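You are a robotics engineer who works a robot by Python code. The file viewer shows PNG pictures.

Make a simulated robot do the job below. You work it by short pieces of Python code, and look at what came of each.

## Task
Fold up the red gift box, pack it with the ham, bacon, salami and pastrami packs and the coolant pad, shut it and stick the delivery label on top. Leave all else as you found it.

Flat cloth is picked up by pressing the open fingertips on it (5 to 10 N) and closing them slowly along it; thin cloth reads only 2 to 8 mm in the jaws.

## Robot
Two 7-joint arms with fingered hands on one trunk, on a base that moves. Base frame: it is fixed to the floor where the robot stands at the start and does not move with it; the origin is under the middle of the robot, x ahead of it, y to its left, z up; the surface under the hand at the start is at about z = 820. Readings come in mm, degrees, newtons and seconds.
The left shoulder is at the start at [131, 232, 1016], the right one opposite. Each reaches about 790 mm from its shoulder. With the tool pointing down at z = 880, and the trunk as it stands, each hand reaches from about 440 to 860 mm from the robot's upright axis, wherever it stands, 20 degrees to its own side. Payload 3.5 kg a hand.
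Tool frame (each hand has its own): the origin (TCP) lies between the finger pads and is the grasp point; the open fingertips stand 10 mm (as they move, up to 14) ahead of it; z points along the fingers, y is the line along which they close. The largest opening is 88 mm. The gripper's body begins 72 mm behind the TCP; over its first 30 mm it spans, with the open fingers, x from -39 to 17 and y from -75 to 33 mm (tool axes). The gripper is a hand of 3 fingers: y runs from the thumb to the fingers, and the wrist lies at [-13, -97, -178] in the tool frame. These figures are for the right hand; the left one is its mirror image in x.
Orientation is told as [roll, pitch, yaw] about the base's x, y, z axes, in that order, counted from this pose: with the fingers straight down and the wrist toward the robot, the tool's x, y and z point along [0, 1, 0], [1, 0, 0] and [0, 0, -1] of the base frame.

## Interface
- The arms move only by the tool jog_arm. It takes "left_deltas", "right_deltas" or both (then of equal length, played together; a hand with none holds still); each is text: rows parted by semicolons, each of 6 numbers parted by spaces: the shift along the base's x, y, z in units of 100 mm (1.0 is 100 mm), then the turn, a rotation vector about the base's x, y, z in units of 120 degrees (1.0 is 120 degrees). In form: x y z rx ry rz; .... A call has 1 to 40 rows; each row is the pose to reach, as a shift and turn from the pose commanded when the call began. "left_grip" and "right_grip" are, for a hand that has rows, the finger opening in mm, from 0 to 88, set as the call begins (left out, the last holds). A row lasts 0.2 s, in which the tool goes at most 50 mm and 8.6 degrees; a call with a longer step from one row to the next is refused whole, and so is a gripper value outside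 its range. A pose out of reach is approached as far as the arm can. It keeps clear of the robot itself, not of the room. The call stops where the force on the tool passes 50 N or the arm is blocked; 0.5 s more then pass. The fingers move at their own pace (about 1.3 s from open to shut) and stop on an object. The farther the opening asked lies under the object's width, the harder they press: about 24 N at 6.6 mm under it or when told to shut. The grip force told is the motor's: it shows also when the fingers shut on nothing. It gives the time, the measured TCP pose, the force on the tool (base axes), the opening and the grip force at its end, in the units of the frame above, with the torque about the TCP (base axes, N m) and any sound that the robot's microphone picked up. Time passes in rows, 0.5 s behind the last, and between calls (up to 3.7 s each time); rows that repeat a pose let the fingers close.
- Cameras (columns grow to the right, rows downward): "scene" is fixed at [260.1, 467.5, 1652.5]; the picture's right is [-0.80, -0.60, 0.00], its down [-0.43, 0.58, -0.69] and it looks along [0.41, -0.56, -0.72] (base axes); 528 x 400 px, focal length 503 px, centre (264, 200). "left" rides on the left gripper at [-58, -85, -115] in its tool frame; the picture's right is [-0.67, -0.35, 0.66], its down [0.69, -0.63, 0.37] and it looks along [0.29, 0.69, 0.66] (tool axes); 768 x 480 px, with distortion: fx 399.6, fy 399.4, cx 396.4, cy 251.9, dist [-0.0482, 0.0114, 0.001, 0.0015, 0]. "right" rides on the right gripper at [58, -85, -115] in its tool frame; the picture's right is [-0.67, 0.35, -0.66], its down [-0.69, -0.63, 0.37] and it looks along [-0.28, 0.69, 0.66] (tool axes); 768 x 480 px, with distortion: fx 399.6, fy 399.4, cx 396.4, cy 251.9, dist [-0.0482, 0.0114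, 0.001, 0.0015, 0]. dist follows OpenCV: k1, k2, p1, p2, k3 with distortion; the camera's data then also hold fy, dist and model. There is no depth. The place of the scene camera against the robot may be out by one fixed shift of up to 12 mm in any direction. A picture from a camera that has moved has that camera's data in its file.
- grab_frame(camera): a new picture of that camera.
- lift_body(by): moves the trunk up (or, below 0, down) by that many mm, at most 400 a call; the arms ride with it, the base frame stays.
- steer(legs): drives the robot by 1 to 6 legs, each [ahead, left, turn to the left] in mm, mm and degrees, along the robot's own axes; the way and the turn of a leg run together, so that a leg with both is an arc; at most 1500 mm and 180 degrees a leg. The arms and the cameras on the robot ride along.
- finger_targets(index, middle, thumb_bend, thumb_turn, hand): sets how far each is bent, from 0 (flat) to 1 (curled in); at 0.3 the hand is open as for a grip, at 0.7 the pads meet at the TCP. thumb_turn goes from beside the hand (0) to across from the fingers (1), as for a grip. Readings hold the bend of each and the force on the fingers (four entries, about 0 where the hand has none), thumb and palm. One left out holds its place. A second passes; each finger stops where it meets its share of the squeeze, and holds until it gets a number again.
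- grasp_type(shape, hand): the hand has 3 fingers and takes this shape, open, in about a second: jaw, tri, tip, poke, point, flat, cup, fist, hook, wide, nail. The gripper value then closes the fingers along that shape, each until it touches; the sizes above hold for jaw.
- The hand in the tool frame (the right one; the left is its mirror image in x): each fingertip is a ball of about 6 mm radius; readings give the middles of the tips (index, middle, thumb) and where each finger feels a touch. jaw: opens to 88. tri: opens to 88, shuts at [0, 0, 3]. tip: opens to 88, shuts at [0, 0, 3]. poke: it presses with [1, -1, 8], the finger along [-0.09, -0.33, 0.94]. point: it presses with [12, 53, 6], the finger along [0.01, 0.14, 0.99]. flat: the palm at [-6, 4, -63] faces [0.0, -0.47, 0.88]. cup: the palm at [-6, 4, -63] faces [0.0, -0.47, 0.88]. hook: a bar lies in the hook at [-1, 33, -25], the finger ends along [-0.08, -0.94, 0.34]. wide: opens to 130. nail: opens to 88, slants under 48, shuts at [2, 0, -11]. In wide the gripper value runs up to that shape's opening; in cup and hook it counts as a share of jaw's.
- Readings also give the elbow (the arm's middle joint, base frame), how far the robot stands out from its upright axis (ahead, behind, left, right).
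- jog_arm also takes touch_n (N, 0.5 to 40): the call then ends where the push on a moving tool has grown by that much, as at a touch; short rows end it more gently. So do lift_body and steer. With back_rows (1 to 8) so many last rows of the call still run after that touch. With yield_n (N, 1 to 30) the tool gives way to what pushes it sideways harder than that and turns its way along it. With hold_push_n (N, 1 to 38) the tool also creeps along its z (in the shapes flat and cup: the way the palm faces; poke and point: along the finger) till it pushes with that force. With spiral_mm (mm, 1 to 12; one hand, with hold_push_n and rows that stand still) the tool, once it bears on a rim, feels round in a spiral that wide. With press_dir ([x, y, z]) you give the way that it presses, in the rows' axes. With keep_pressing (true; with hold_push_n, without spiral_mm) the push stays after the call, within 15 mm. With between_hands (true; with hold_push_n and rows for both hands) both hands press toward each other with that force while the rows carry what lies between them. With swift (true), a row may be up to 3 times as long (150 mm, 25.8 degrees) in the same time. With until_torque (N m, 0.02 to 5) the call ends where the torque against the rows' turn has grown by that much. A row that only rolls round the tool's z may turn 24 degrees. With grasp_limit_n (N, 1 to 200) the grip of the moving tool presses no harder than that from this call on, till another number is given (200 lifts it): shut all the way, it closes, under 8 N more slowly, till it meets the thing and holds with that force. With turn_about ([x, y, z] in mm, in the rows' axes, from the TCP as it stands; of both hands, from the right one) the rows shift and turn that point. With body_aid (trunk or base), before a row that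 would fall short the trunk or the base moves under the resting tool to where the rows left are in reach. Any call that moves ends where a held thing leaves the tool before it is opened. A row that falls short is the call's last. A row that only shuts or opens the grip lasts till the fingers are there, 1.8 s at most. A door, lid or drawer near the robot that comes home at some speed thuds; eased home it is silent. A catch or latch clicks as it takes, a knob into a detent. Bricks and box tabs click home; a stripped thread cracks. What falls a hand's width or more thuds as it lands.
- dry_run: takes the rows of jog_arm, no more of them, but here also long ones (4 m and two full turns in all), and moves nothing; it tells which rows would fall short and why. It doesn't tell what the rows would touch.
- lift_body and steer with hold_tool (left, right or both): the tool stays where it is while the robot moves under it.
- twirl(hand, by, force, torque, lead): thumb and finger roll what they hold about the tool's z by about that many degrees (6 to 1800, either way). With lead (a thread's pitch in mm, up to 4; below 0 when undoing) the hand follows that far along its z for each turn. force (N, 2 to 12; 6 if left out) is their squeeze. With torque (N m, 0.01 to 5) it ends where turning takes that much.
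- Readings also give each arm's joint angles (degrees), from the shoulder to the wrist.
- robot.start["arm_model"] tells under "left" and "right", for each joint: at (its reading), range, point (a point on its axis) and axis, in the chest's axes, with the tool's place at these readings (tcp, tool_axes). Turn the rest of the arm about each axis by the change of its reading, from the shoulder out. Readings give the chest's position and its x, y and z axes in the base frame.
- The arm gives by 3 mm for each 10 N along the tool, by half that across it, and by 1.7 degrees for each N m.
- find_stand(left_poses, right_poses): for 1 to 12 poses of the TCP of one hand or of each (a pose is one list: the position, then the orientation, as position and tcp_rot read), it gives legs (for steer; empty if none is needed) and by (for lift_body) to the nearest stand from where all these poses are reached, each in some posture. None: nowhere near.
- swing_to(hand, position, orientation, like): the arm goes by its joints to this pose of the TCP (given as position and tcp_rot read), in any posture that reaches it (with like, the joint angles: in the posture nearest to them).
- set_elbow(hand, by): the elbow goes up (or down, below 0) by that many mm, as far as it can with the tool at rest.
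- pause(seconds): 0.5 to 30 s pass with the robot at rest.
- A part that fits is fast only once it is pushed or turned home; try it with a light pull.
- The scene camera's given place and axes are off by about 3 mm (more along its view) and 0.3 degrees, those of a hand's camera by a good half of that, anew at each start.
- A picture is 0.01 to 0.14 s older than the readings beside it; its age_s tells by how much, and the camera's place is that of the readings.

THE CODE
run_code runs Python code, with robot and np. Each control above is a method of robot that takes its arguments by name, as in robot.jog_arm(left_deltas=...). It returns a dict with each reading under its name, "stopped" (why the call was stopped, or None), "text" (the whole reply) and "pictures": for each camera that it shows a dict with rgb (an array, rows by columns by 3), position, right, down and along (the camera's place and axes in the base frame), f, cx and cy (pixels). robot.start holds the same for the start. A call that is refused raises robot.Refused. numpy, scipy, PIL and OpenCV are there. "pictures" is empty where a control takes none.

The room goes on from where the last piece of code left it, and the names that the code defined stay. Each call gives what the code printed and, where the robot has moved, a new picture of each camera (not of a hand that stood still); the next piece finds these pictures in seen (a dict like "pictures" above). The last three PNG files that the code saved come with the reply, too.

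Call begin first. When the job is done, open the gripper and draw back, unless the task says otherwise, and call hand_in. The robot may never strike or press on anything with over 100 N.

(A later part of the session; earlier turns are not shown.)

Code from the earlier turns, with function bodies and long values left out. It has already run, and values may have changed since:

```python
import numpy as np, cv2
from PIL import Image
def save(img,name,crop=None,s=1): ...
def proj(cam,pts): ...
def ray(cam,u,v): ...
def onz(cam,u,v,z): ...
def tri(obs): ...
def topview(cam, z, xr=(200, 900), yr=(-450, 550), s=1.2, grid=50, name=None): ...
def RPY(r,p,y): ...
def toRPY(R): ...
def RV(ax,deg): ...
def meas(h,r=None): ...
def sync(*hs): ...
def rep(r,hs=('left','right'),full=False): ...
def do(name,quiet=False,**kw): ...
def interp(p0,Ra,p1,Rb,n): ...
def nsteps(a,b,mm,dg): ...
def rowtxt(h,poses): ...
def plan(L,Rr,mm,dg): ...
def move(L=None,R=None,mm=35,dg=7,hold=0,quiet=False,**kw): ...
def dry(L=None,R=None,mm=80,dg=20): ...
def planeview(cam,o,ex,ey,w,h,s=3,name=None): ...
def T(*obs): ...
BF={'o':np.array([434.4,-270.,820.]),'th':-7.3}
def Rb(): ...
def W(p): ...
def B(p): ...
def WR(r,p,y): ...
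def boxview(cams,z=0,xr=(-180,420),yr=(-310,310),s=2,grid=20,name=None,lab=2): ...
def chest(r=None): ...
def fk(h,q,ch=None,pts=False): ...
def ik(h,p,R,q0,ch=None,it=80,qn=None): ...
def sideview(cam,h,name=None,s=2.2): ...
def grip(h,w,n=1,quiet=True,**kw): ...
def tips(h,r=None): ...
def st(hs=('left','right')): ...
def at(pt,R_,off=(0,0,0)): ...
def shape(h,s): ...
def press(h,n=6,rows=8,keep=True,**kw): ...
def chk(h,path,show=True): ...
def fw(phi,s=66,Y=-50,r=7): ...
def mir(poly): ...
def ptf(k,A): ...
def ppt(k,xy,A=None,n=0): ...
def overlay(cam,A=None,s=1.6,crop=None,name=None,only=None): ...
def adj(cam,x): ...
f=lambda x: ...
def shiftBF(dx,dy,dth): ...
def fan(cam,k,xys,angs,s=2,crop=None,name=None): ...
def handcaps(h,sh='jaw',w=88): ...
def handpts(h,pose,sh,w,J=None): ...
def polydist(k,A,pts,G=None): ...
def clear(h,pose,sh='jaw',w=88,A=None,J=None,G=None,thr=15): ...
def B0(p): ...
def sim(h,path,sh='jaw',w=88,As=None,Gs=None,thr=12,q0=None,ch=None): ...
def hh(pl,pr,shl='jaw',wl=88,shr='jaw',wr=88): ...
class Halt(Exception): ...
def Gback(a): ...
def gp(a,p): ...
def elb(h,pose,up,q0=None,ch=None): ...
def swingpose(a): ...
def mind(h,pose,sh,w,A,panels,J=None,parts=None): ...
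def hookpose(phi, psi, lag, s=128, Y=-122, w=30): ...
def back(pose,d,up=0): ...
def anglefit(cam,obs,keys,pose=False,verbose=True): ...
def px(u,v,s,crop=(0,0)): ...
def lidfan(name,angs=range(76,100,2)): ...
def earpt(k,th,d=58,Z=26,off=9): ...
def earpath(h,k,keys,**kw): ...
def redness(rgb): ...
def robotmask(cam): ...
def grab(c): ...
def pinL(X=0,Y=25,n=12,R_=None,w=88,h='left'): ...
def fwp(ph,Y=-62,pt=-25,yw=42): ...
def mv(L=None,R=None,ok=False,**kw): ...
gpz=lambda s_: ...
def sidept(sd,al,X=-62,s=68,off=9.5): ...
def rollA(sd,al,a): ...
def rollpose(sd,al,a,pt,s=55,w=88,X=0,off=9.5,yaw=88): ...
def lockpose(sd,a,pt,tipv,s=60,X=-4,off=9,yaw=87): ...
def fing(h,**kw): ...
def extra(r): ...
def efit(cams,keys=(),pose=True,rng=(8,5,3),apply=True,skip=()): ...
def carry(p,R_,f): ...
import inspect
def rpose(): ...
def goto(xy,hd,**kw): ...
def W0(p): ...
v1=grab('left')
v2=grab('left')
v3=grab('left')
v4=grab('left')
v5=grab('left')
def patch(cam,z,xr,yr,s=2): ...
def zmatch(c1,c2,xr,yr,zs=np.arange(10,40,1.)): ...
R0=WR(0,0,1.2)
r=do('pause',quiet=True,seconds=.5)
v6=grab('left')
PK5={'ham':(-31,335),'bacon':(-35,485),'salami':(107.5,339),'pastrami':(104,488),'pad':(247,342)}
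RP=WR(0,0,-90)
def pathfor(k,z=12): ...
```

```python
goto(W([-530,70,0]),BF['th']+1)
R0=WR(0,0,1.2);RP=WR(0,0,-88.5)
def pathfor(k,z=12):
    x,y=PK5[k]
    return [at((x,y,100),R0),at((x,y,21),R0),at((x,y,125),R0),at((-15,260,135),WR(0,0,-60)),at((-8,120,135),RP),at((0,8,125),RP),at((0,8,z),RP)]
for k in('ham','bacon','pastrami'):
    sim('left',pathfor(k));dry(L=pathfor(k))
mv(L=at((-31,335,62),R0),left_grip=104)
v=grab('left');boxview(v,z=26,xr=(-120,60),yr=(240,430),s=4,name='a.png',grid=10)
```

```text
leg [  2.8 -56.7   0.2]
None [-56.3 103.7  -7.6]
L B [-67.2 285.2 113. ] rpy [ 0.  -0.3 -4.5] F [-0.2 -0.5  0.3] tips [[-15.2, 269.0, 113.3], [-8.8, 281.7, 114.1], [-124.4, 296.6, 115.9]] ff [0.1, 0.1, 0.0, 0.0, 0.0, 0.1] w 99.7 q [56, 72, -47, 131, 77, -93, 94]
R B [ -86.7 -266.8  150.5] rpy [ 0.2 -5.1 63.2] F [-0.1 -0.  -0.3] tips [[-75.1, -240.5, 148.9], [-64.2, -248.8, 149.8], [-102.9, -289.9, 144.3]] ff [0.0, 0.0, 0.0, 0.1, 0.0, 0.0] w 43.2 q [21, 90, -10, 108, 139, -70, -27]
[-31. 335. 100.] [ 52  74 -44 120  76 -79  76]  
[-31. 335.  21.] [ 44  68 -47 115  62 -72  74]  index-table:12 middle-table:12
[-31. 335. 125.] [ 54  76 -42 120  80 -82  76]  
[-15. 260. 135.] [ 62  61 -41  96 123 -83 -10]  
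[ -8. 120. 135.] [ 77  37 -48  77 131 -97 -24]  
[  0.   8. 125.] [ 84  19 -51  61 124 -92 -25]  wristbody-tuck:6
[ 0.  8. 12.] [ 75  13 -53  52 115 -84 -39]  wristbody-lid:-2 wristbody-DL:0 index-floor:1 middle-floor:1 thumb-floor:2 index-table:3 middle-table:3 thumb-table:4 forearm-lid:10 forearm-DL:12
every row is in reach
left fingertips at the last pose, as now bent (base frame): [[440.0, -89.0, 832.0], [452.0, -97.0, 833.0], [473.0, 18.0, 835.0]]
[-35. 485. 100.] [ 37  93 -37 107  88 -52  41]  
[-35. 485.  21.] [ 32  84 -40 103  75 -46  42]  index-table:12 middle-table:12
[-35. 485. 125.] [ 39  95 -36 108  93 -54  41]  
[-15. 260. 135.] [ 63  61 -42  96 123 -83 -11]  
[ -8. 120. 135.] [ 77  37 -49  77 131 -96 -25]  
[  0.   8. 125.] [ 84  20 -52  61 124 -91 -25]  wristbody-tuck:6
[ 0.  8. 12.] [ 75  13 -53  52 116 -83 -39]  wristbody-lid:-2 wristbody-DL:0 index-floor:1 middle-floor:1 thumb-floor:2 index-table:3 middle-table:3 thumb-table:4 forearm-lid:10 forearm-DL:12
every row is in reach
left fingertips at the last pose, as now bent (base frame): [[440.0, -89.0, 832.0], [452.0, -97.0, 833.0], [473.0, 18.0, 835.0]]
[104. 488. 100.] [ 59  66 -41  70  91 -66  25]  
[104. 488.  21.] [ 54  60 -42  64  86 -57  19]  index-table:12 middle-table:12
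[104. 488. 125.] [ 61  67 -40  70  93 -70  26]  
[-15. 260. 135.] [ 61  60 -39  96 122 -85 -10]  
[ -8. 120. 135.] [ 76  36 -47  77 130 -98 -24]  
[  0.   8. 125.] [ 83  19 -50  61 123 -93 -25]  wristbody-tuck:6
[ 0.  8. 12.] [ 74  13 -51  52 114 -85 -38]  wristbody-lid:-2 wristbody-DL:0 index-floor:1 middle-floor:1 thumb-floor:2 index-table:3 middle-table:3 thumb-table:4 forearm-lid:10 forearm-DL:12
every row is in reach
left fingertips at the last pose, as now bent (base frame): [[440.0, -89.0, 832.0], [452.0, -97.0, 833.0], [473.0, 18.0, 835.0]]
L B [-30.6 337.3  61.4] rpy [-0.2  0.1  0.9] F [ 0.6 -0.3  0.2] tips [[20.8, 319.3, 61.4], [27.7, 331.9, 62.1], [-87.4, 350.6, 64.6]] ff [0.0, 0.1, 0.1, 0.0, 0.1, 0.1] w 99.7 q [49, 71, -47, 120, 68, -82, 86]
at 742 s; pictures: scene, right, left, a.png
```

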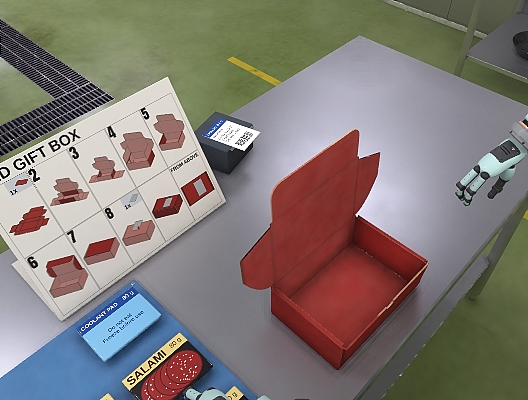

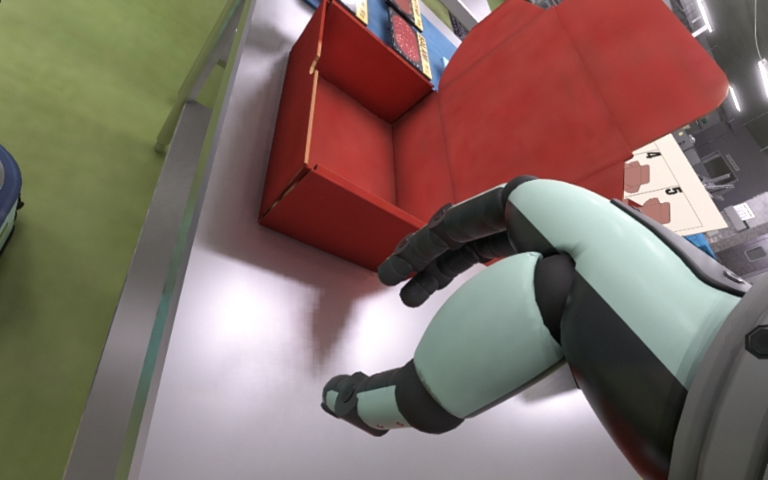

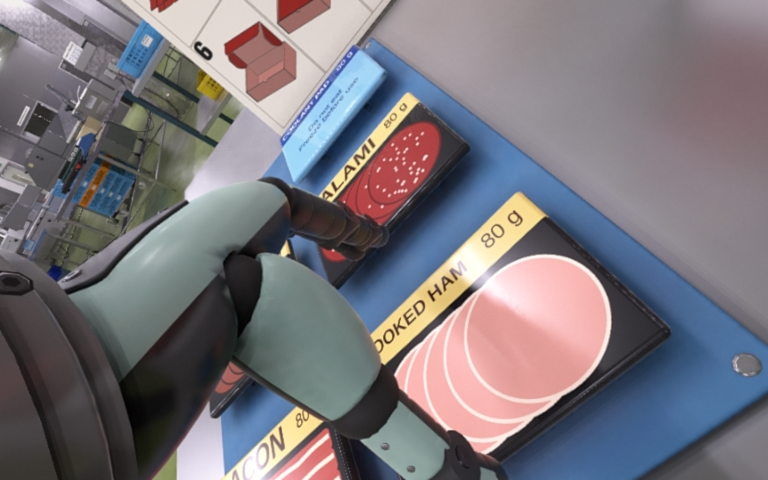

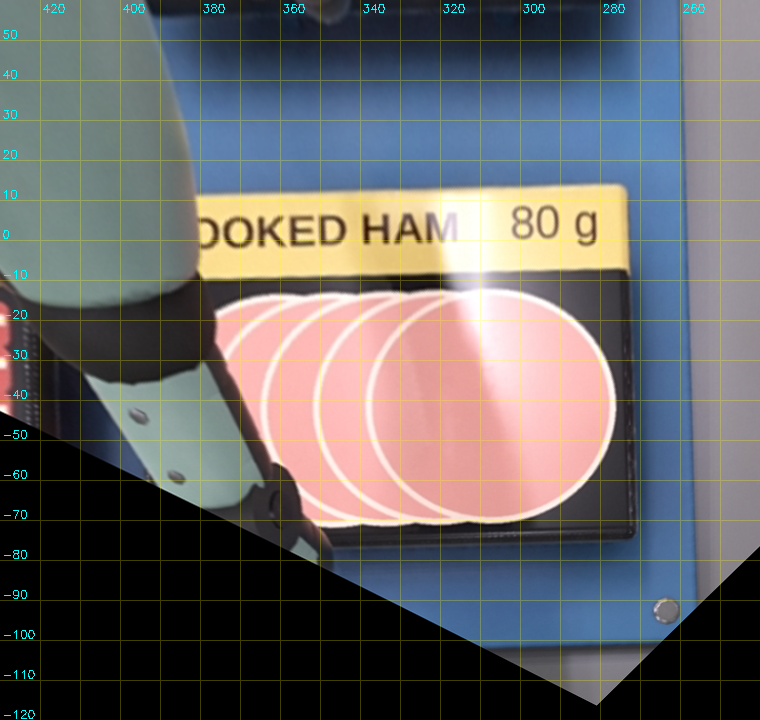

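```python
for w in(110,108,104,100,96,92,88,80,110):
    r=grip('left',w,n=2);print(w,r['left_width'],r['left_fingertips'],r['left_bend'])
```

```text
110 105.0 [[-5.0, 60.6, -2.7], [9.1, 61.2, -2.7], [0.0, -60.5, -4.4]] [0.2, 0.23, 0.0, 1.0]
108 103.7 [[-5.5, 62.0, -4.1], [9.2, 60.5, -2.7], [0.1, -59.5, -3.6]] [0.19, 0.23, 0.0, 1.0]
104 100.5 [[-4.3, 56.3, -0.5], [8.4, 58.3, -1.1], [0.0, -57.8, -2.3]] [0.23, 0.25, 0.0, 1.0]
100 98.7 [[-5.4, 53.6, 0.3], [9.3, 55.3, -1.3], [0.7, -56.2, -2.0]] [0.25, 0.26, 0.05, 1.0]
96 96.0 [[-4.9, 49.6, 1.7], [9.2, 55.0, 0.7], [0.5, -54.9, -1.5]] [0.29, 0.27, 0.12, 0.97]
92 92.8 [[-4.8, 50.8, 2.3], [9.0, 51.9, 2.5], [-0.3, -53.4, -0.1]] [0.29, 0.28, 0.38, 0.97]
88 86.9 [[-4.5, 48.5, 2.7], [9.7, 49.7, 4.4], [0.0, -49.6, 1.8]] [0.3, 0.3, 0.31, 0.97]
80 81.4 [[-5.4, 45.3, 4.0], [9.3, 45.4, 4.2], [0.0, -46.1, 2.7]] [0.33, 0.33, 0.32, 0.98]
110 111.1 [[-4.8, 60.6, -4.0], [9.3, 61.7, -2.8], [0.3, -61.1, -5.1]] [0.23, 0.23, 0.0, 1.0]
at 753 s; pictures: scene, left
```

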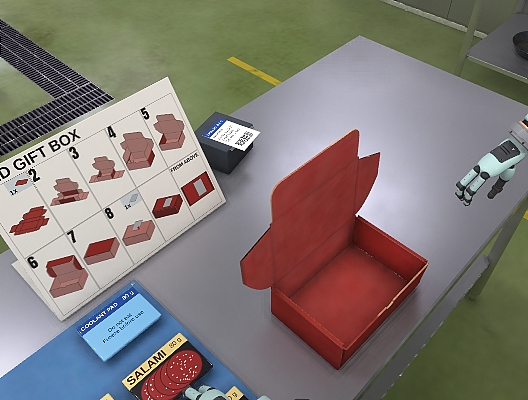

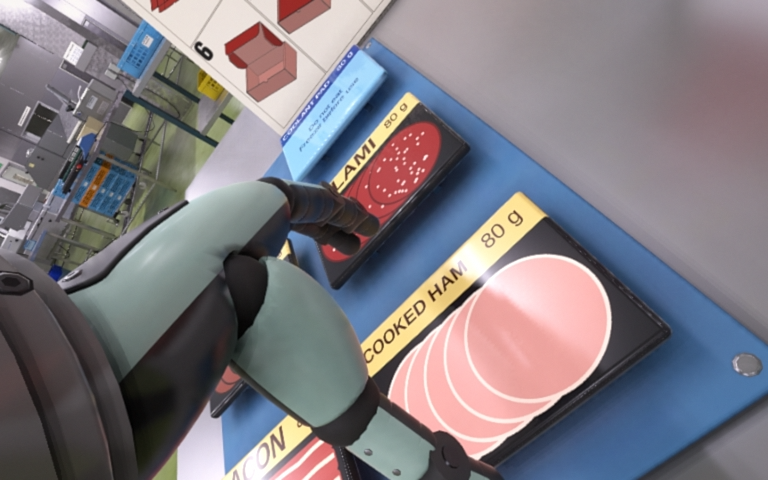

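```python
def pick(k,z=22.5,lim=10):
    x,y=PK5[k]
    mv(L=at((x,y,45),R0),left_grip=110,mm=20)
    r=mv(L=at((x,y,z),R0),mm=5,touch_n=3)
    if r['stopped']: raise Halt('touched')
    e=np.array([x,y,z])-B(meas('left')[0])
    r=grip('left',60,n=3,grasp_limit_n=lim);st(['left']);print(r['left_grip_force'],r['left_touch'],extra(r))
    r=grip('left',60,n=3);st(['left']);print(r['left_grip_force'],r['left_touch'],extra(r))
    r=mv(L=at((x,y,50),R0),mm=6,hold=3);print(r['left_mean force'],r['left_wrist_torque'],r['left_touch'])
pick('ham')
```

```text
L B [-30.8 335.   46.1] rpy [ 0.2 -0.1  8.5] F [ 0.3  1.2 -0.1] tips [[27.9, 324.0, 51.5], [31.5, 337.7, 49.0], [-91.5, 341.8, 51.2]] ff [0.0, 0.1, 0.0, 0.1, 0.0, 0.0] w 111.1 q [49, 68, -48, 119, 65, -89, 97]
L B [-31.1 334.   25. ] rpy [0.2 0.  8.4] F [ 0.3 -0.4  0.5] tips [[27.5, 322.8, 30.3], [31.2, 336.5, 27.8], [-91.8, 340.9, 30.2]] ff [0.0, 0.0, 0.1, 0.1, 0.1, 0.1] w 111.1 q [47, 66, -50, 118, 61, -87, 97]
L B [-32.1 335.2  26. ] rpy [ 0.2 -0.3  8.9] F [ 1.4 -0.4  4.2] tips [[15.8, 325.0, 23.2], [16.6, 339.6, 24.2], [-82.9, 340.0, 25.5]] ff [7.6, 4.4, 0.1, 0.0, 10.8, 0.0] w 84.8 q [47, 66, -49, 118, 61, -88, 98]
9.8 [[-5.0, 44.2, 0.3], [9.5, 45.6, 3.5], [-0.9, -45.9, 0.4]] []
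L B [-31.8 335.2  25.8] rpy [ 0.2 -0.2  8.9] F [ 0.6 -0.2  4.8] tips [[16.1, 324.9, 22.9], [17.0, 339.5, 24.0], [-82.6, 340.0, 25.4]] ff [7.5, 3.8, 0.0, 0.0, 11.3, 0.0] w 84.8 q [47, 66, -50, 118, 61, -88, 97]
9.9 [[-5.3, 44.4, 0.0], [9.3, 45.5, 2.7], [-1.2, -46.4, 0.0]] []
L B [-32.7 336.9  47.8] rpy [ 0.2 -0.1  8.9] F [ 0.2 -0.6 -1.2] tips [[13.2, 327.6, 45.8], [16.1, 341.2, 45.9], [-83.5, 343.3, 46.7]] ff [8.0, 3.7, 0.0, 0.1, 11.2, 0.0] w 84.2 q [49, 68, -48, 120, 65, -90, 98]
[-0.18, 0.03, -0.63] [0.02, -0.03, 0.01] [[-5.4, 43.2, 2.3], [9.3, 45.1, 3.1], [0.0, -47.1, 0.8]]
at 760 s; pictures: scene, left
```

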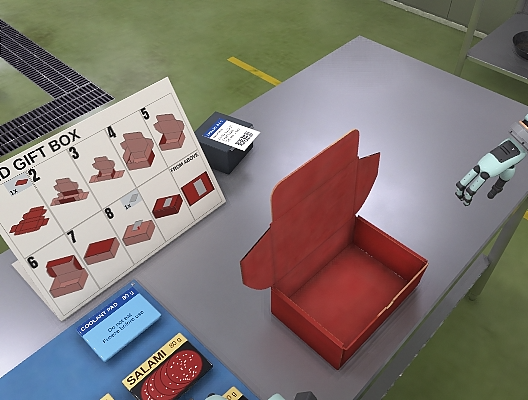

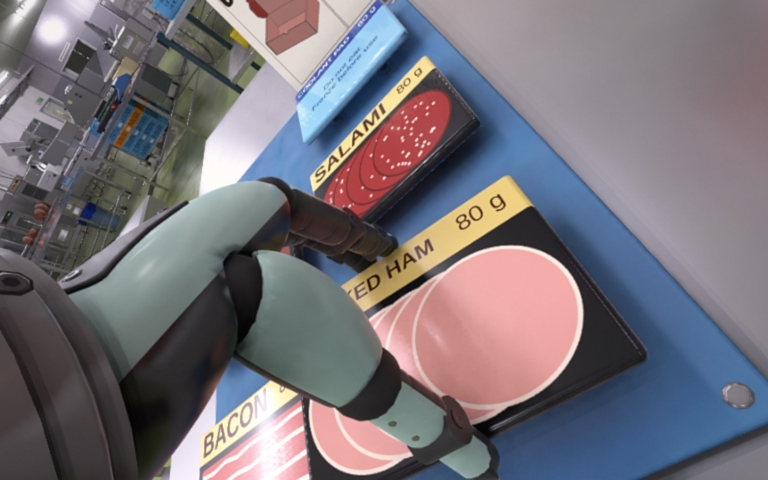

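```python
import types
used={}
for n,f in list(globals().items()):
    if isinstance(f,types.FunctionType) and f.__globals__ is globals():
        def names(co):
            s=set(co.co_names)
            for c_ in co.co_consts:
                if isinstance(c_,types.CodeType): s|=names(c_)
            return s
        for g in names(f.__code__):
            if g in globals() and not isinstance(globals()[g],(types.FunctionType,types.ModuleType,type)): used.setdefault(g,[]).append(n)
for g,u in used.items(): print(g,type(globals()[g]).__name__,u[:8])
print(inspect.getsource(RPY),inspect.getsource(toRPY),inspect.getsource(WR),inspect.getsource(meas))
print(R0)
```

```text
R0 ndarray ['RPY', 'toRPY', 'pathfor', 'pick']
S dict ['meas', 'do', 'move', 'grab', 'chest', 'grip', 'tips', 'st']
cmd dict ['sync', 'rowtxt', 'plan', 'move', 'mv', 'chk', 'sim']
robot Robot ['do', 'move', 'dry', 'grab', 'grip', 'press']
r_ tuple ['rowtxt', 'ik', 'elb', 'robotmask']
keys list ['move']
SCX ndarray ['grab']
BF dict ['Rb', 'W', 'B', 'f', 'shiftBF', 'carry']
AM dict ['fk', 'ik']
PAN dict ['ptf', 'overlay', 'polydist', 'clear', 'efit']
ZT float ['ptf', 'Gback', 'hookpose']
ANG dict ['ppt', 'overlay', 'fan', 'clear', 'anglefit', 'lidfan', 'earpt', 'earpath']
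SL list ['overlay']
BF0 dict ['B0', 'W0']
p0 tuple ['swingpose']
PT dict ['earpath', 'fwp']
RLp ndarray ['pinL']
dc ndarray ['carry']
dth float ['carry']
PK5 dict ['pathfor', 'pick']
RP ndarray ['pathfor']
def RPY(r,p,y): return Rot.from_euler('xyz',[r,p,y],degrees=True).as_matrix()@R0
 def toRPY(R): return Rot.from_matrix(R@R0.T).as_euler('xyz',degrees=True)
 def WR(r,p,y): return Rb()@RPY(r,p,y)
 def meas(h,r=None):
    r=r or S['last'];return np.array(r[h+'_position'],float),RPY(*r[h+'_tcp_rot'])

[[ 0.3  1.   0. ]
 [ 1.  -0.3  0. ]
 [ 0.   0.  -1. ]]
at 760 s; pictures: none, as the robot has not moved
```

```python
R0=np.array([[0,1,0],[1,0,0],[0,0,-1.]]);sync('left','right');st()
RK=WR(0,0,1.2);RP=WR(0,0,-89)
def pathfor(k,z=12):
    x,y=PK5[k]
    return [at((x,y,100),RK),at((x,y,21),RK),at((x,y,125),RK),at((-15,260,135),WR(0,0,-60)),at((-8,120,135),RP),at((0,8,125),RP),at((0,8,z),RP)]
def pick(k,z=22.5,lim=10):
    x,y=PK5[k]
    mv(L=at((x,y,45),RK),left_grip=110,mm=20)
    r=mv(L=at((x,y,z),RK),mm=5,touch_n=3)
    if r['stopped']: raise Halt('touched')
    r=grip('left',60,n=3,grasp_limit_n=lim);st(['left']);print(r['left_grip_force'],r['left_touch'],extra(r))
    r=mv(L=at((x,y,50),RK),mm=6,hold=3);print(r['left_mean force'],r['left_wrist_torque'],r['left_touch'])
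pp_=pathfor('ham')[2:]
sim('left',pp_,thr=20);dry(L=pp_)
prr=[at((-30,-200,150),WR(0,-5,65))]
sim('right',prr);dry(R=prr);print([hh(q_,prr[0],wr=43) for q_ in pp_[2:]])
```

```text
L B [-32.7 336.9  47.8] rpy [ 0.2 -0.1  8.9] F [ 0.2 -0.6 -1.2] tips [[14.1, 339.6, 45.9], [13.4, 353.4, 45.9], [-83.5, 330.2, 46.6]] ff [8.0, 3.7, 0.0, 0.1, 11.2, 0.0] w 84.2 q [49, 68, -48, 120, 65, -90, 98]
R B [ -85.8 -265.2  150.9] rpy [-0.1 -5.1 63.1] F [0.  0.6 0. ] tips [[-77.5, -237.8, 149.3], [-65.8, -244.6, 150.4], [-99.0, -290.2, 144.7]] ff [0.0, 0.0, 0.0, 0.0, 0.0, 0.1] w 43.2 q [21, 90, -10, 108, 139, -70, -27]
[-31. 335. 125.] [ 56  74 -44 121  79 -89  87]  
[-15. 260. 135.] [ 61  63 -41 102 111 -77   7]  
[ -8. 120. 135.] [ 74  39 -47  84 120 -88 -11]  
[  0.   8. 125.] [ 81  22 -52  70 113 -84 -10]  
[ 0.  8. 12.] [ 71  16 -53  62 103 -75 -23]  index-floor:1 middle-floor:1 thumb-floor:2 index-table:3 middle-table:3 thumb-table:4
every row is in reach
left fingertips at the last pose, as now bent (base frame): [[448.0, -88.0, 829.0], [462.0, -91.0, 829.0], [467.0, 9.0, 831.0]]
[ -30. -200.  150.] [ 46  76 -28 101 128 -76 -16]  
every row is in reach
right fingertips at the last pose, as now bent (base frame): [[410.0, -214.0, 968.0], [421.0, -222.0, 969.0], [382.0, -264.0, 964.0]]
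[(221, 'index', 'index'), (112, 'index', 'index'), (149, 'palm', 'index')]
at 760 s; pictures: scene
```

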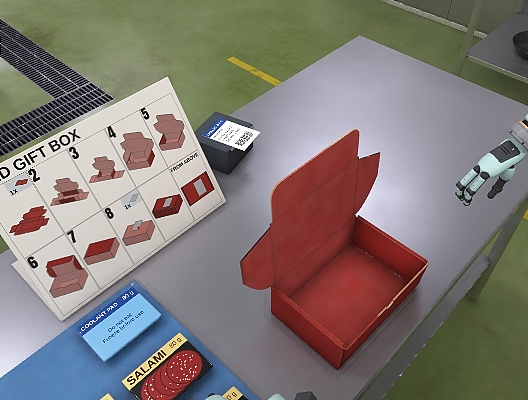

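```python
mv(R=prr)
mv(L=pp_[:4],mm=25,dg=6)
def packview(z,name='a.png'):
    cl=grab('left');cs=grab('scene');cr=grab('right')
    ims=[boxview(c_,z=z,xr=(-100,100),yr=(-130,130),s=2,grid=20) for c_ in(cl,cr,cs)]
    Image.fromarray(np.hstack(ims)).save(name);return cl,cr,cs
packview(B(meas('left')[0])[2]+1);
```

```text
R B [ -28.9 -199.8  151.4] rpy [ 0.2 -5.  65.1] F [0.6 0.6 1. ] tips [[-21.6, -172.1, 149.8], [-9.6, -178.5, 150.8], [-41.2, -225.3, 145.2]] ff [0.1, 0.1, 0.0, 0.0, 0.0, 0.0] w 43.2 q [45, 76, -26, 102, 129, -77, -15]
L B [  0.9   7.4 124.1] rpy [ -0.5  -0.1 -89.1] F [-0.1  0.3 -0.3] tips [[-3.9, -40.4, 120.5], [10.9, -42.2, 120.9], [0.3, 56.3, 123.4]] ff [6.5, 4.6, 0.0, 0.0, 11.4, 0.0] w 81.5 q [81, 23, -51, 72, 113, -84, -8]
at 767 s; pictures: scene, right, left, a.png
```

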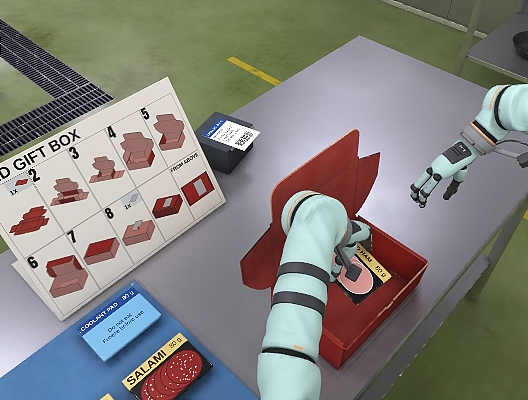

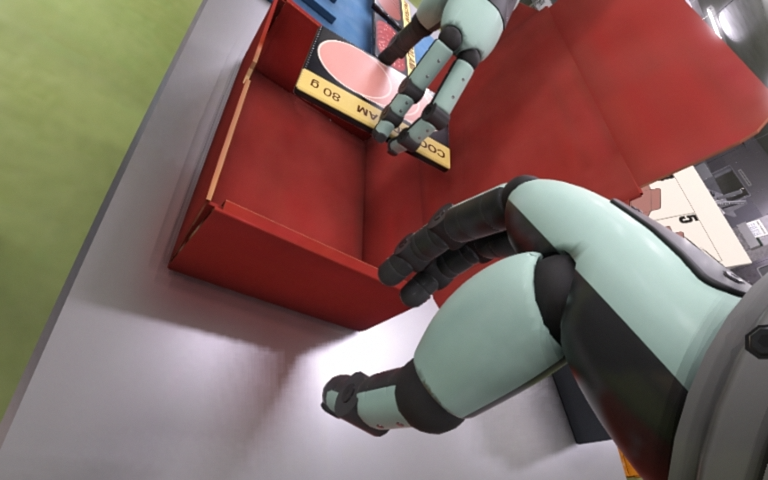

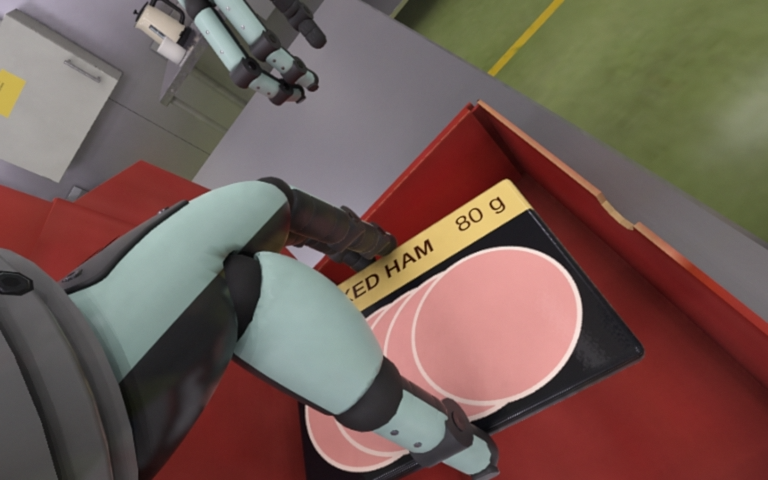

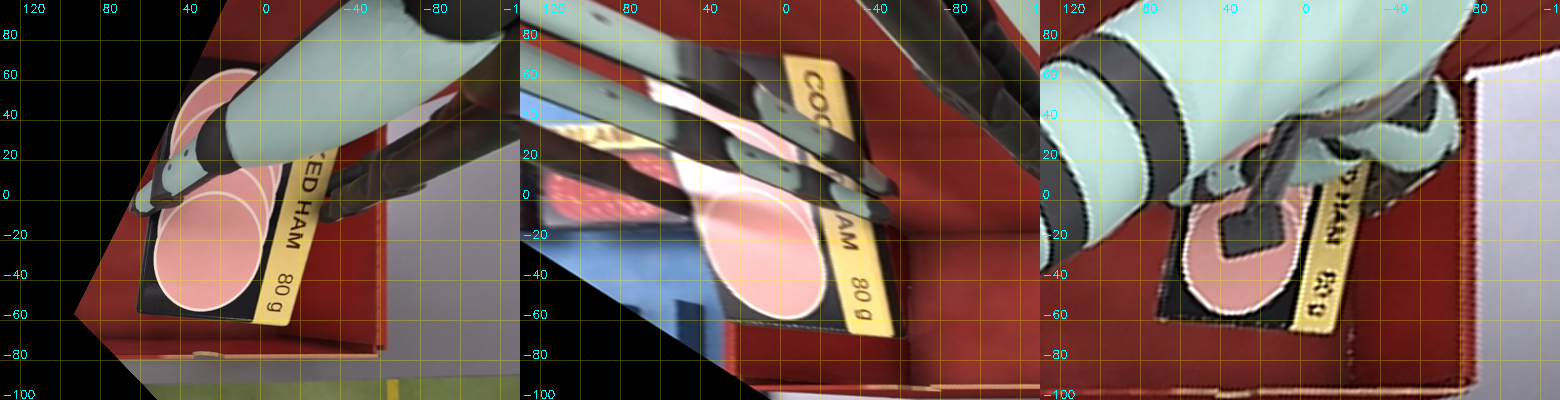

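```python
cl=grab('left');cr=grab('right')
for a,b in[((510,179),(294,88)),((643,351),(321,27))]:
    p_,e=tri([(cl,*a),(cr,*b)]);print(B(p_).round(1),np.round(e,1))
cs=grab('scene')
print(B(tri([(cs,388,278),(cr,294,88)])[0]),B(tri([(cs,358,304),(cr,321,27)])[0]))
save(cr['rgb'],'a.png',crop=(260,0,500,200),s=4)
```

```text
[-62.7 -29.5 106.1] [1. 1.]
[-54.2  56.8 109.9] [1.2 1.2]
[-59.3 -23.6 102.5] [-53.9  58.5 108.7]
at 767 s; pictures: a.png
```

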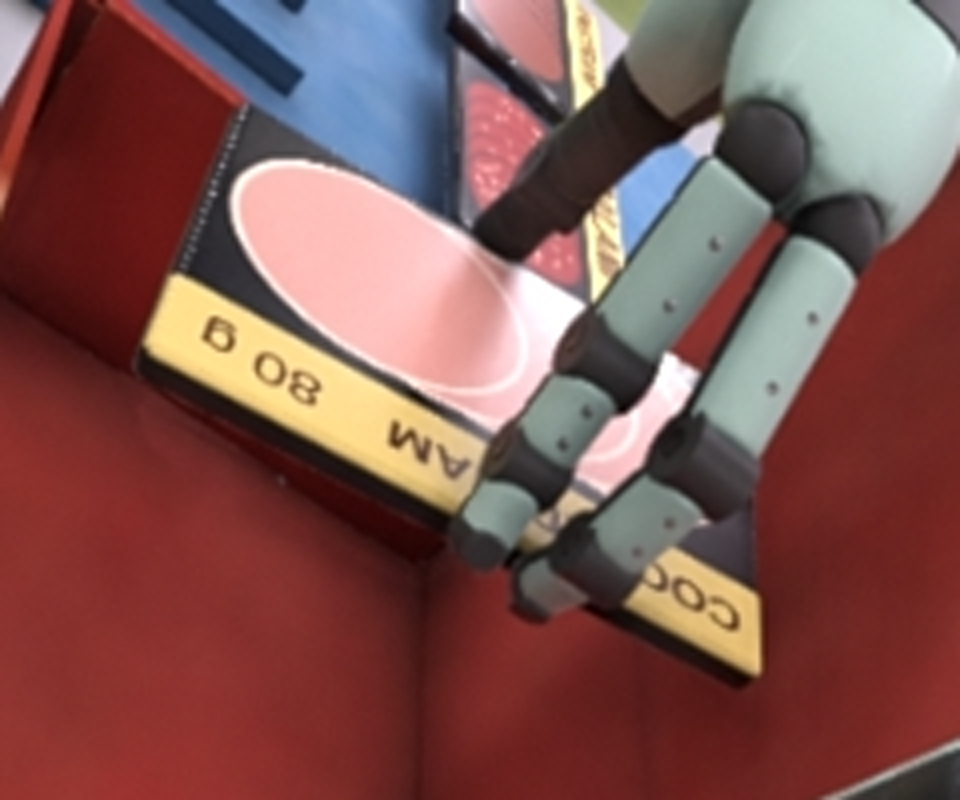

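```python
RPh=WR(0,0,-83.6)
mv(L=[at((3,4,110),RPh),at((3,4,45),RPh)],mm=15)
r=mv(L=at((3,4,8),RPh),mm=3,touch_n=3)
cl=grab('left');save(cl['rgb'],'b.png')
r=grip('left',108,n=3);st(['left']);print(extra(r));sync('left')
mv(L=at((0,4,120),RPh),mm=15,ok=True)
packview(11);
```

```text
L B [ 3.2  3.1 45.7] rpy [ -0.4  -0.2 -83.8] F [ 0.2  0.1 -1.3] tips [[2.8, -45.0, 42.2], [17.7, -45.4, 42.6], [-1.9, 51.7, 44.9]] ff [6.2, 4.4, 0.1, 0.0, 10.3, 0.0] w 84.1 q [74, 20, -54, 69, 102, -75, -10]
["stopped in row 13 (left hand): the force on the tool changed by as much as was asked; the commanded pose now lies on the row's line, as far along as the tool got"]
L B [ 3.7  2.6 12.3] rpy [ -0.5   0.  -83.8] F [0.1 0.8 2.2] tips [[4.1, -46.8, 10.3], [18.2, -46.0, 9.0], [-1.4, 51.2, 11.7]] ff [4.8, 5.0, 0.0, 0.0, 9.9, 0.0] w 86.5 q [71, 18, -54, 66, 100, -72, -15]
L B [ 3.8  2.5 11.9] rpy [ -0.4  -0.2 -83.8] F [-0.4  0.4  0.8] tips [[5.0, -57.0, 15.5], [19.3, -57.0, 15.4], [-2.3, 63.0, 15.8]] ff [0.0, 0.1, 0.0, 0.1, 0.1, 0.0] w 108.5 q [71, 18, -54, 66, 99, -72, -15]
[]
L B [ -0.9   3.9 121.6] rpy [  0.    0.2 -83.9] F [-1.   0.2 -0.2] tips [[0.2, -55.6, 124.8], [14.5, -55.6, 124.8], [-6.9, 64.4, 125.9]] ff [0.0, 0.1, 0.0, 0.0, 0.0, 0.0] w 108.5 q [80, 23, -52, 75, 107, -81, -2]
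at 777 s; pictures: scene, left, b.png, a.png
```

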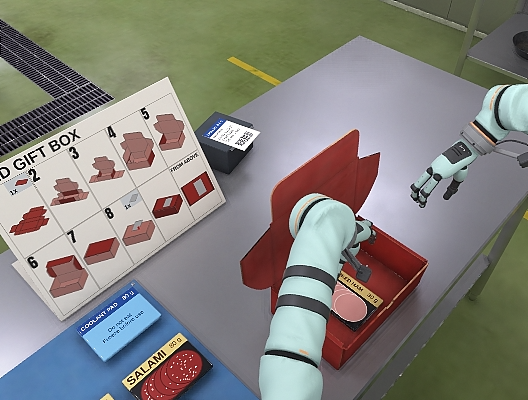

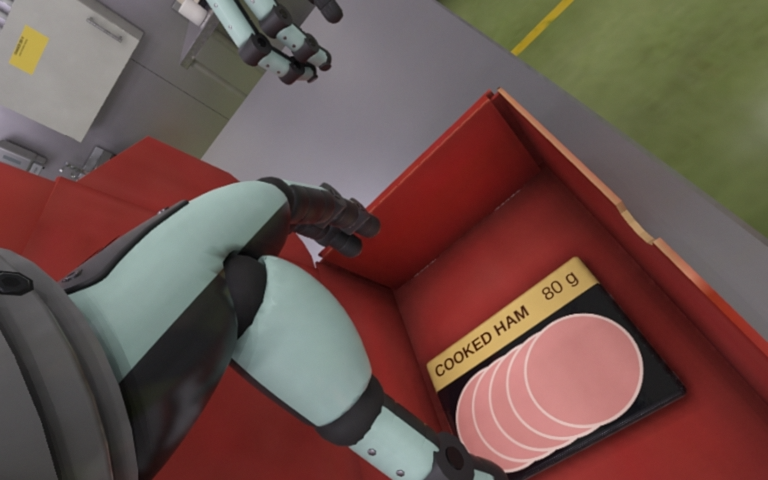

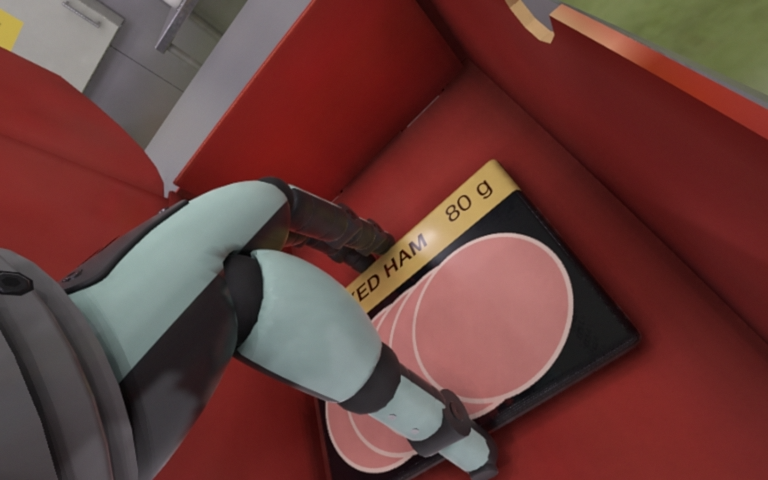

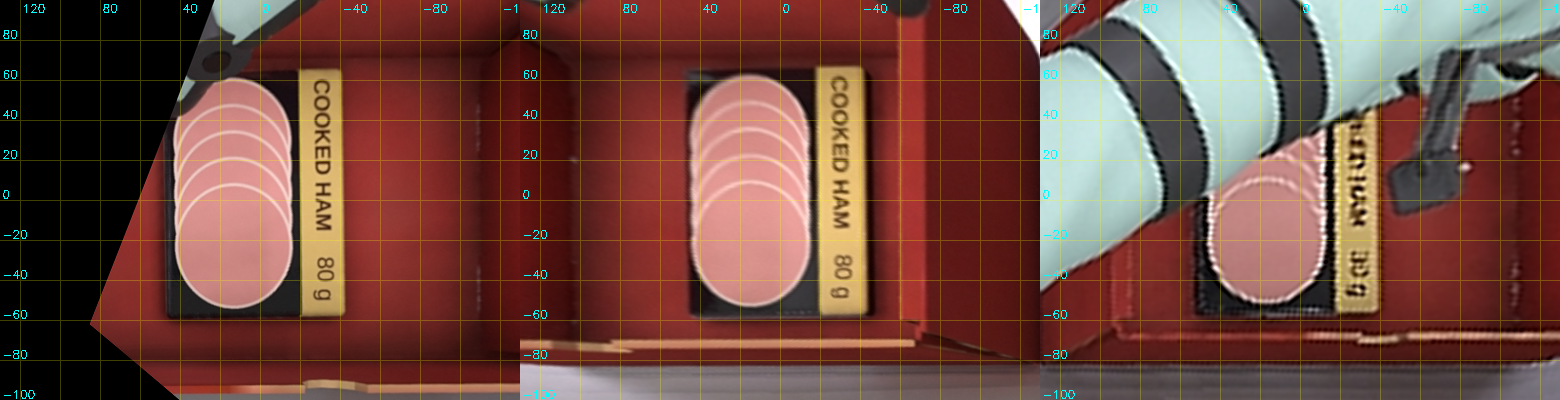

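```python
def hover(k):
    x,y=PK5[k]
    mv(L=[at((-8,120,135),RP),at((-15,260,135),WR(0,0,-55)),at((x-10,y,110),RK)],left_grip=110)
    v=grab('left');boxview(v,z=26,xr=(x-70,x+70),yr=(y-90,y+90),s=4,name='a.png',grid=10);return v
hover('bacon');
```

```text
L B [-44.7 485.2 109.9] rpy [-0.2  0.1  1.2] F [-0.4 -0.8 -0.3] tips [[15.5, 480.8, 114.3], [16.9, 495.5, 113.1], [-105.5, 483.0, 115.6]] ff [0.0, 0.0, 0.0, 0.0, 0.1, 0.0] w 110.6 q [36, 96, -35, 113, 84, -57, 56]
at 782 s; pictures: scene, left, a.png
```

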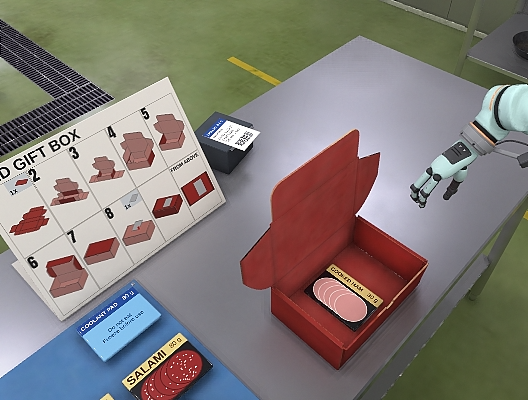

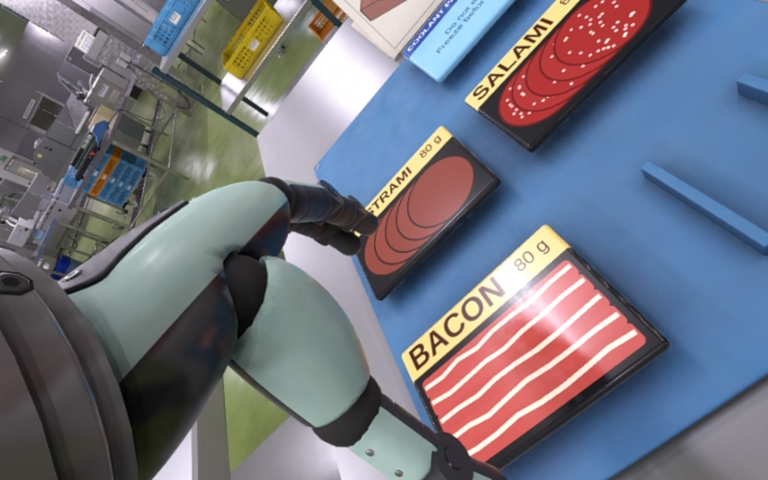

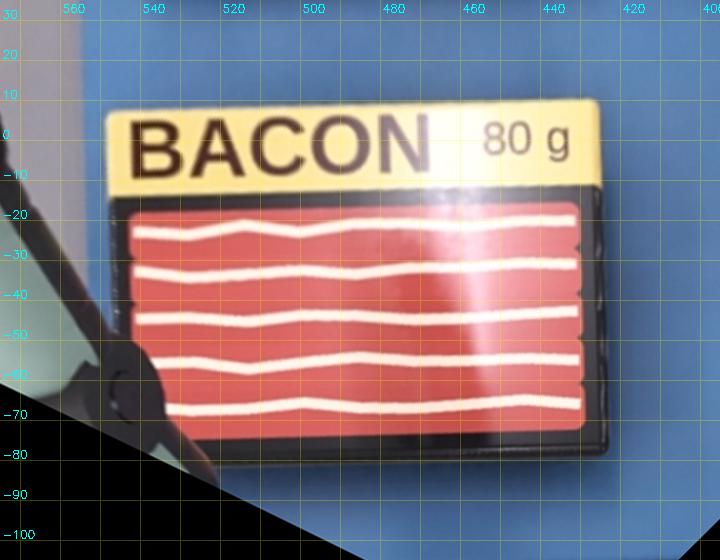

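```python
PK5['bacon']=(-35,485.5)
def carry_in(k):
    x,y=PK5[k]
    mv(L=[at((x,y,125),RK),at((-15,260,135),WR(0,0,-60)),at((-8,120,135),RP),at((2,2,120),RP)],mm=25,dg=6)
    return packview(B(meas('left')[0])[2]+2)
pick('bacon',z=22)
carry_in('bacon');
```

```text
L B [-35.8 486.7  45.7] rpy [-0.2  0.1  1.2] F [-0.3 -0.5 -0.7] tips [[24.3, 482.3, 50.1], [25.8, 496.9, 48.9], [-96.6, 484.5, 51.4]] ff [0.0, 0.0, 0.0, 0.0, 0.1, 0.0] w 110.6 q [33, 87, -38, 108, 73, -53, 57]
L B [-36.6 486.6  21.7] rpy [-0.2  0.1  1.2] F [0.4 0.2 0.3] tips [[23.5, 482.3, 26.1], [25.0, 496.9, 24.9], [-97.4, 484.4, 27.4]] ff [0.1, 0.1, 0.0, 0.1, 0.0, 0.0] w 110.6 q [31, 85, -38, 107, 69, -52, 57]
L B [-35.6 487.9  22.3] rpy [-0.2 -0.2  1.3] F [0.7 0.4 2.2] tips [[11.9, 484.0, 18.6], [9.5, 497.6, 20.4], [-89.1, 487.5, 22.0]] ff [6.8, 4.8, 0.1, 0.0, 10.6, 0.0] w 87.1 q [31, 85, -38, 107, 69, -51, 57]
9.4 [[-4.9, 42.3, -3.5], [9.0, 42.4, 3.1], [-0.7, -47.9, -2.4]] []
L B [-35.3 485.9  49.1] rpy [-0.1  0.1  1.3] F [ 0.5  1.  -1.2] tips [[13.1, 483.0, 47.1], [12.5, 497.2, 45.7], [-85.1, 483.7, 48.8]] ff [6.9, 6.3, 0.0, 0.0, 13.2, 0.0] w 80.9 q [33, 88, -37, 108, 74, -54, 57]
[0.26, 0.02, -1.05] [0.01, -0.02, 0.02] [[-5.0, 43.6, -2.0], [9.1, 43.9, 2.7], [-1.0, -46.2, -1.5]]
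L B [  2.6   4.  118.2] rpy [ -0.1  -0.1 -88.9] F [ 0.2 -0.5 -1. ] tips [[-1.9, -45.2, 115.9], [13.1, -42.8, 115.1], [0.7, 54.9, 117.6]] ff [5.1, 6.7, 0.1, 0.1, 11.9, 0.1] w 81.0 q [81, 22, -52, 70, 112, -83, -9]
at 794 s; pictures: scene, left, a.png
```

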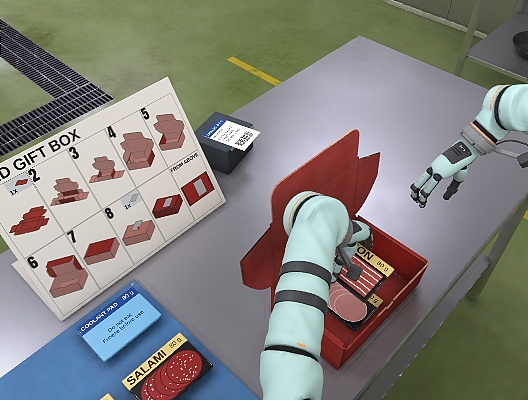

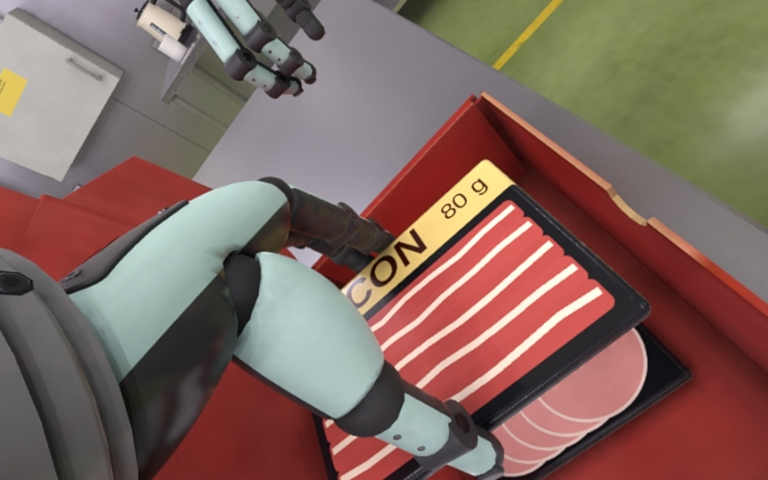

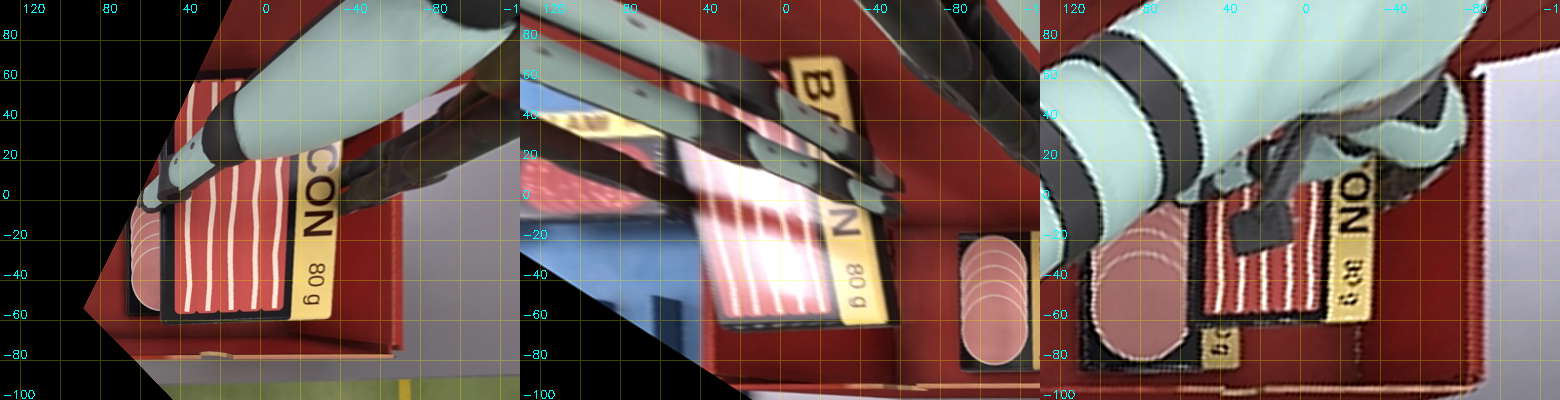

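```python
def place(zt,x=4,y=1,R_=None):
    R_=RP if R_ is None else R_
    mv(L=at((x,y,zt+28),R_),mm=15)
    r=mv(L=at((x,y,zt-4),R_),mm=3,touch_n=2.5)
    r=grip('left',108,n=3);st(['left']);print(extra(r));sync('left')
    mv(L=at((0,y,120),R_),mm=15,ok=True)
    cl,cr,cs=packview(zt+4,'b.png')
place(15)
hover('salami');
```

```text
L B [ 2.2 -0.8 45.1] rpy [  0.1   0.2 -89. ] F [ 0.8  0.1 -1.3] tips [[-2.6, -51.2, 43.0], [12.0, -48.3, 41.4], [0.5, 48.5, 43.9]] ff [5.9, 8.3, 0.0, 0.0, 14.5, 0.0] w 80.2 q [75, 18, -54, 66, 105, -77, -17]
["stopped in row 12 (left hand): the force on the tool changed by as much as was asked; the commanded pose now lies on the row's line, as far along as the tool got"]
L B [ 3.6  1.1 17.3] rpy [  0.1   0.3 -88.9] F [ 0.5 -0.1 -0.5] tips [[-1.1, -49.3, 15.1], [13.5, -46.4, 13.6], [2.5, 49.2, 17.1]] ff [5.9, 8.6, 0.0, 0.1, 14.2, 0.1] w 80.9 q [73, 17, -54, 63, 104, -75, -20]
L B [ 3.7  1.1 17.2] rpy [  0.1   0.3 -88.8] F [ 0.2  0.2 -0.3] tips [[-0.5, -57.9, 19.2], [13.6, -58.8, 20.0], [2.0, 62.9, 21.0]] ff [0.0, 0.1, 0.1, 0.1, 0.1, 0.1] w 103.5 q [72, 17, -54, 63, 103, -75, -20]
[]
L B [ -0.9   1.4 120.8] rpy [  0.1  -0.1 -89.1] F [ 0.  -0.1  0.5] tips [[-5.4, -57.6, 123.2], [8.7, -58.6, 124.0], [-2.2, 63.2, 124.2]] ff [0.0, 0.0, 0.0, 0.0, 0.1, 0.1] w 103.5 q [81, 22, -52, 72, 111, -83, -9]
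L B [ 97.5 339.3 112. ] rpy [0. 0. 1.] F [1.2 0.3 0.1] tips [[157.0, 335.3, 117.1], [158.1, 349.4, 115.0], [35.8, 338.4, 116.7]] ff [0.0, 0.1, 0.0, 0.1, 0.0, 0.1] w 111.3 q [67, 58, -49, 89, 77, -81, 67]
at 809 s; pictures: scene, left, b.png, a.png
```

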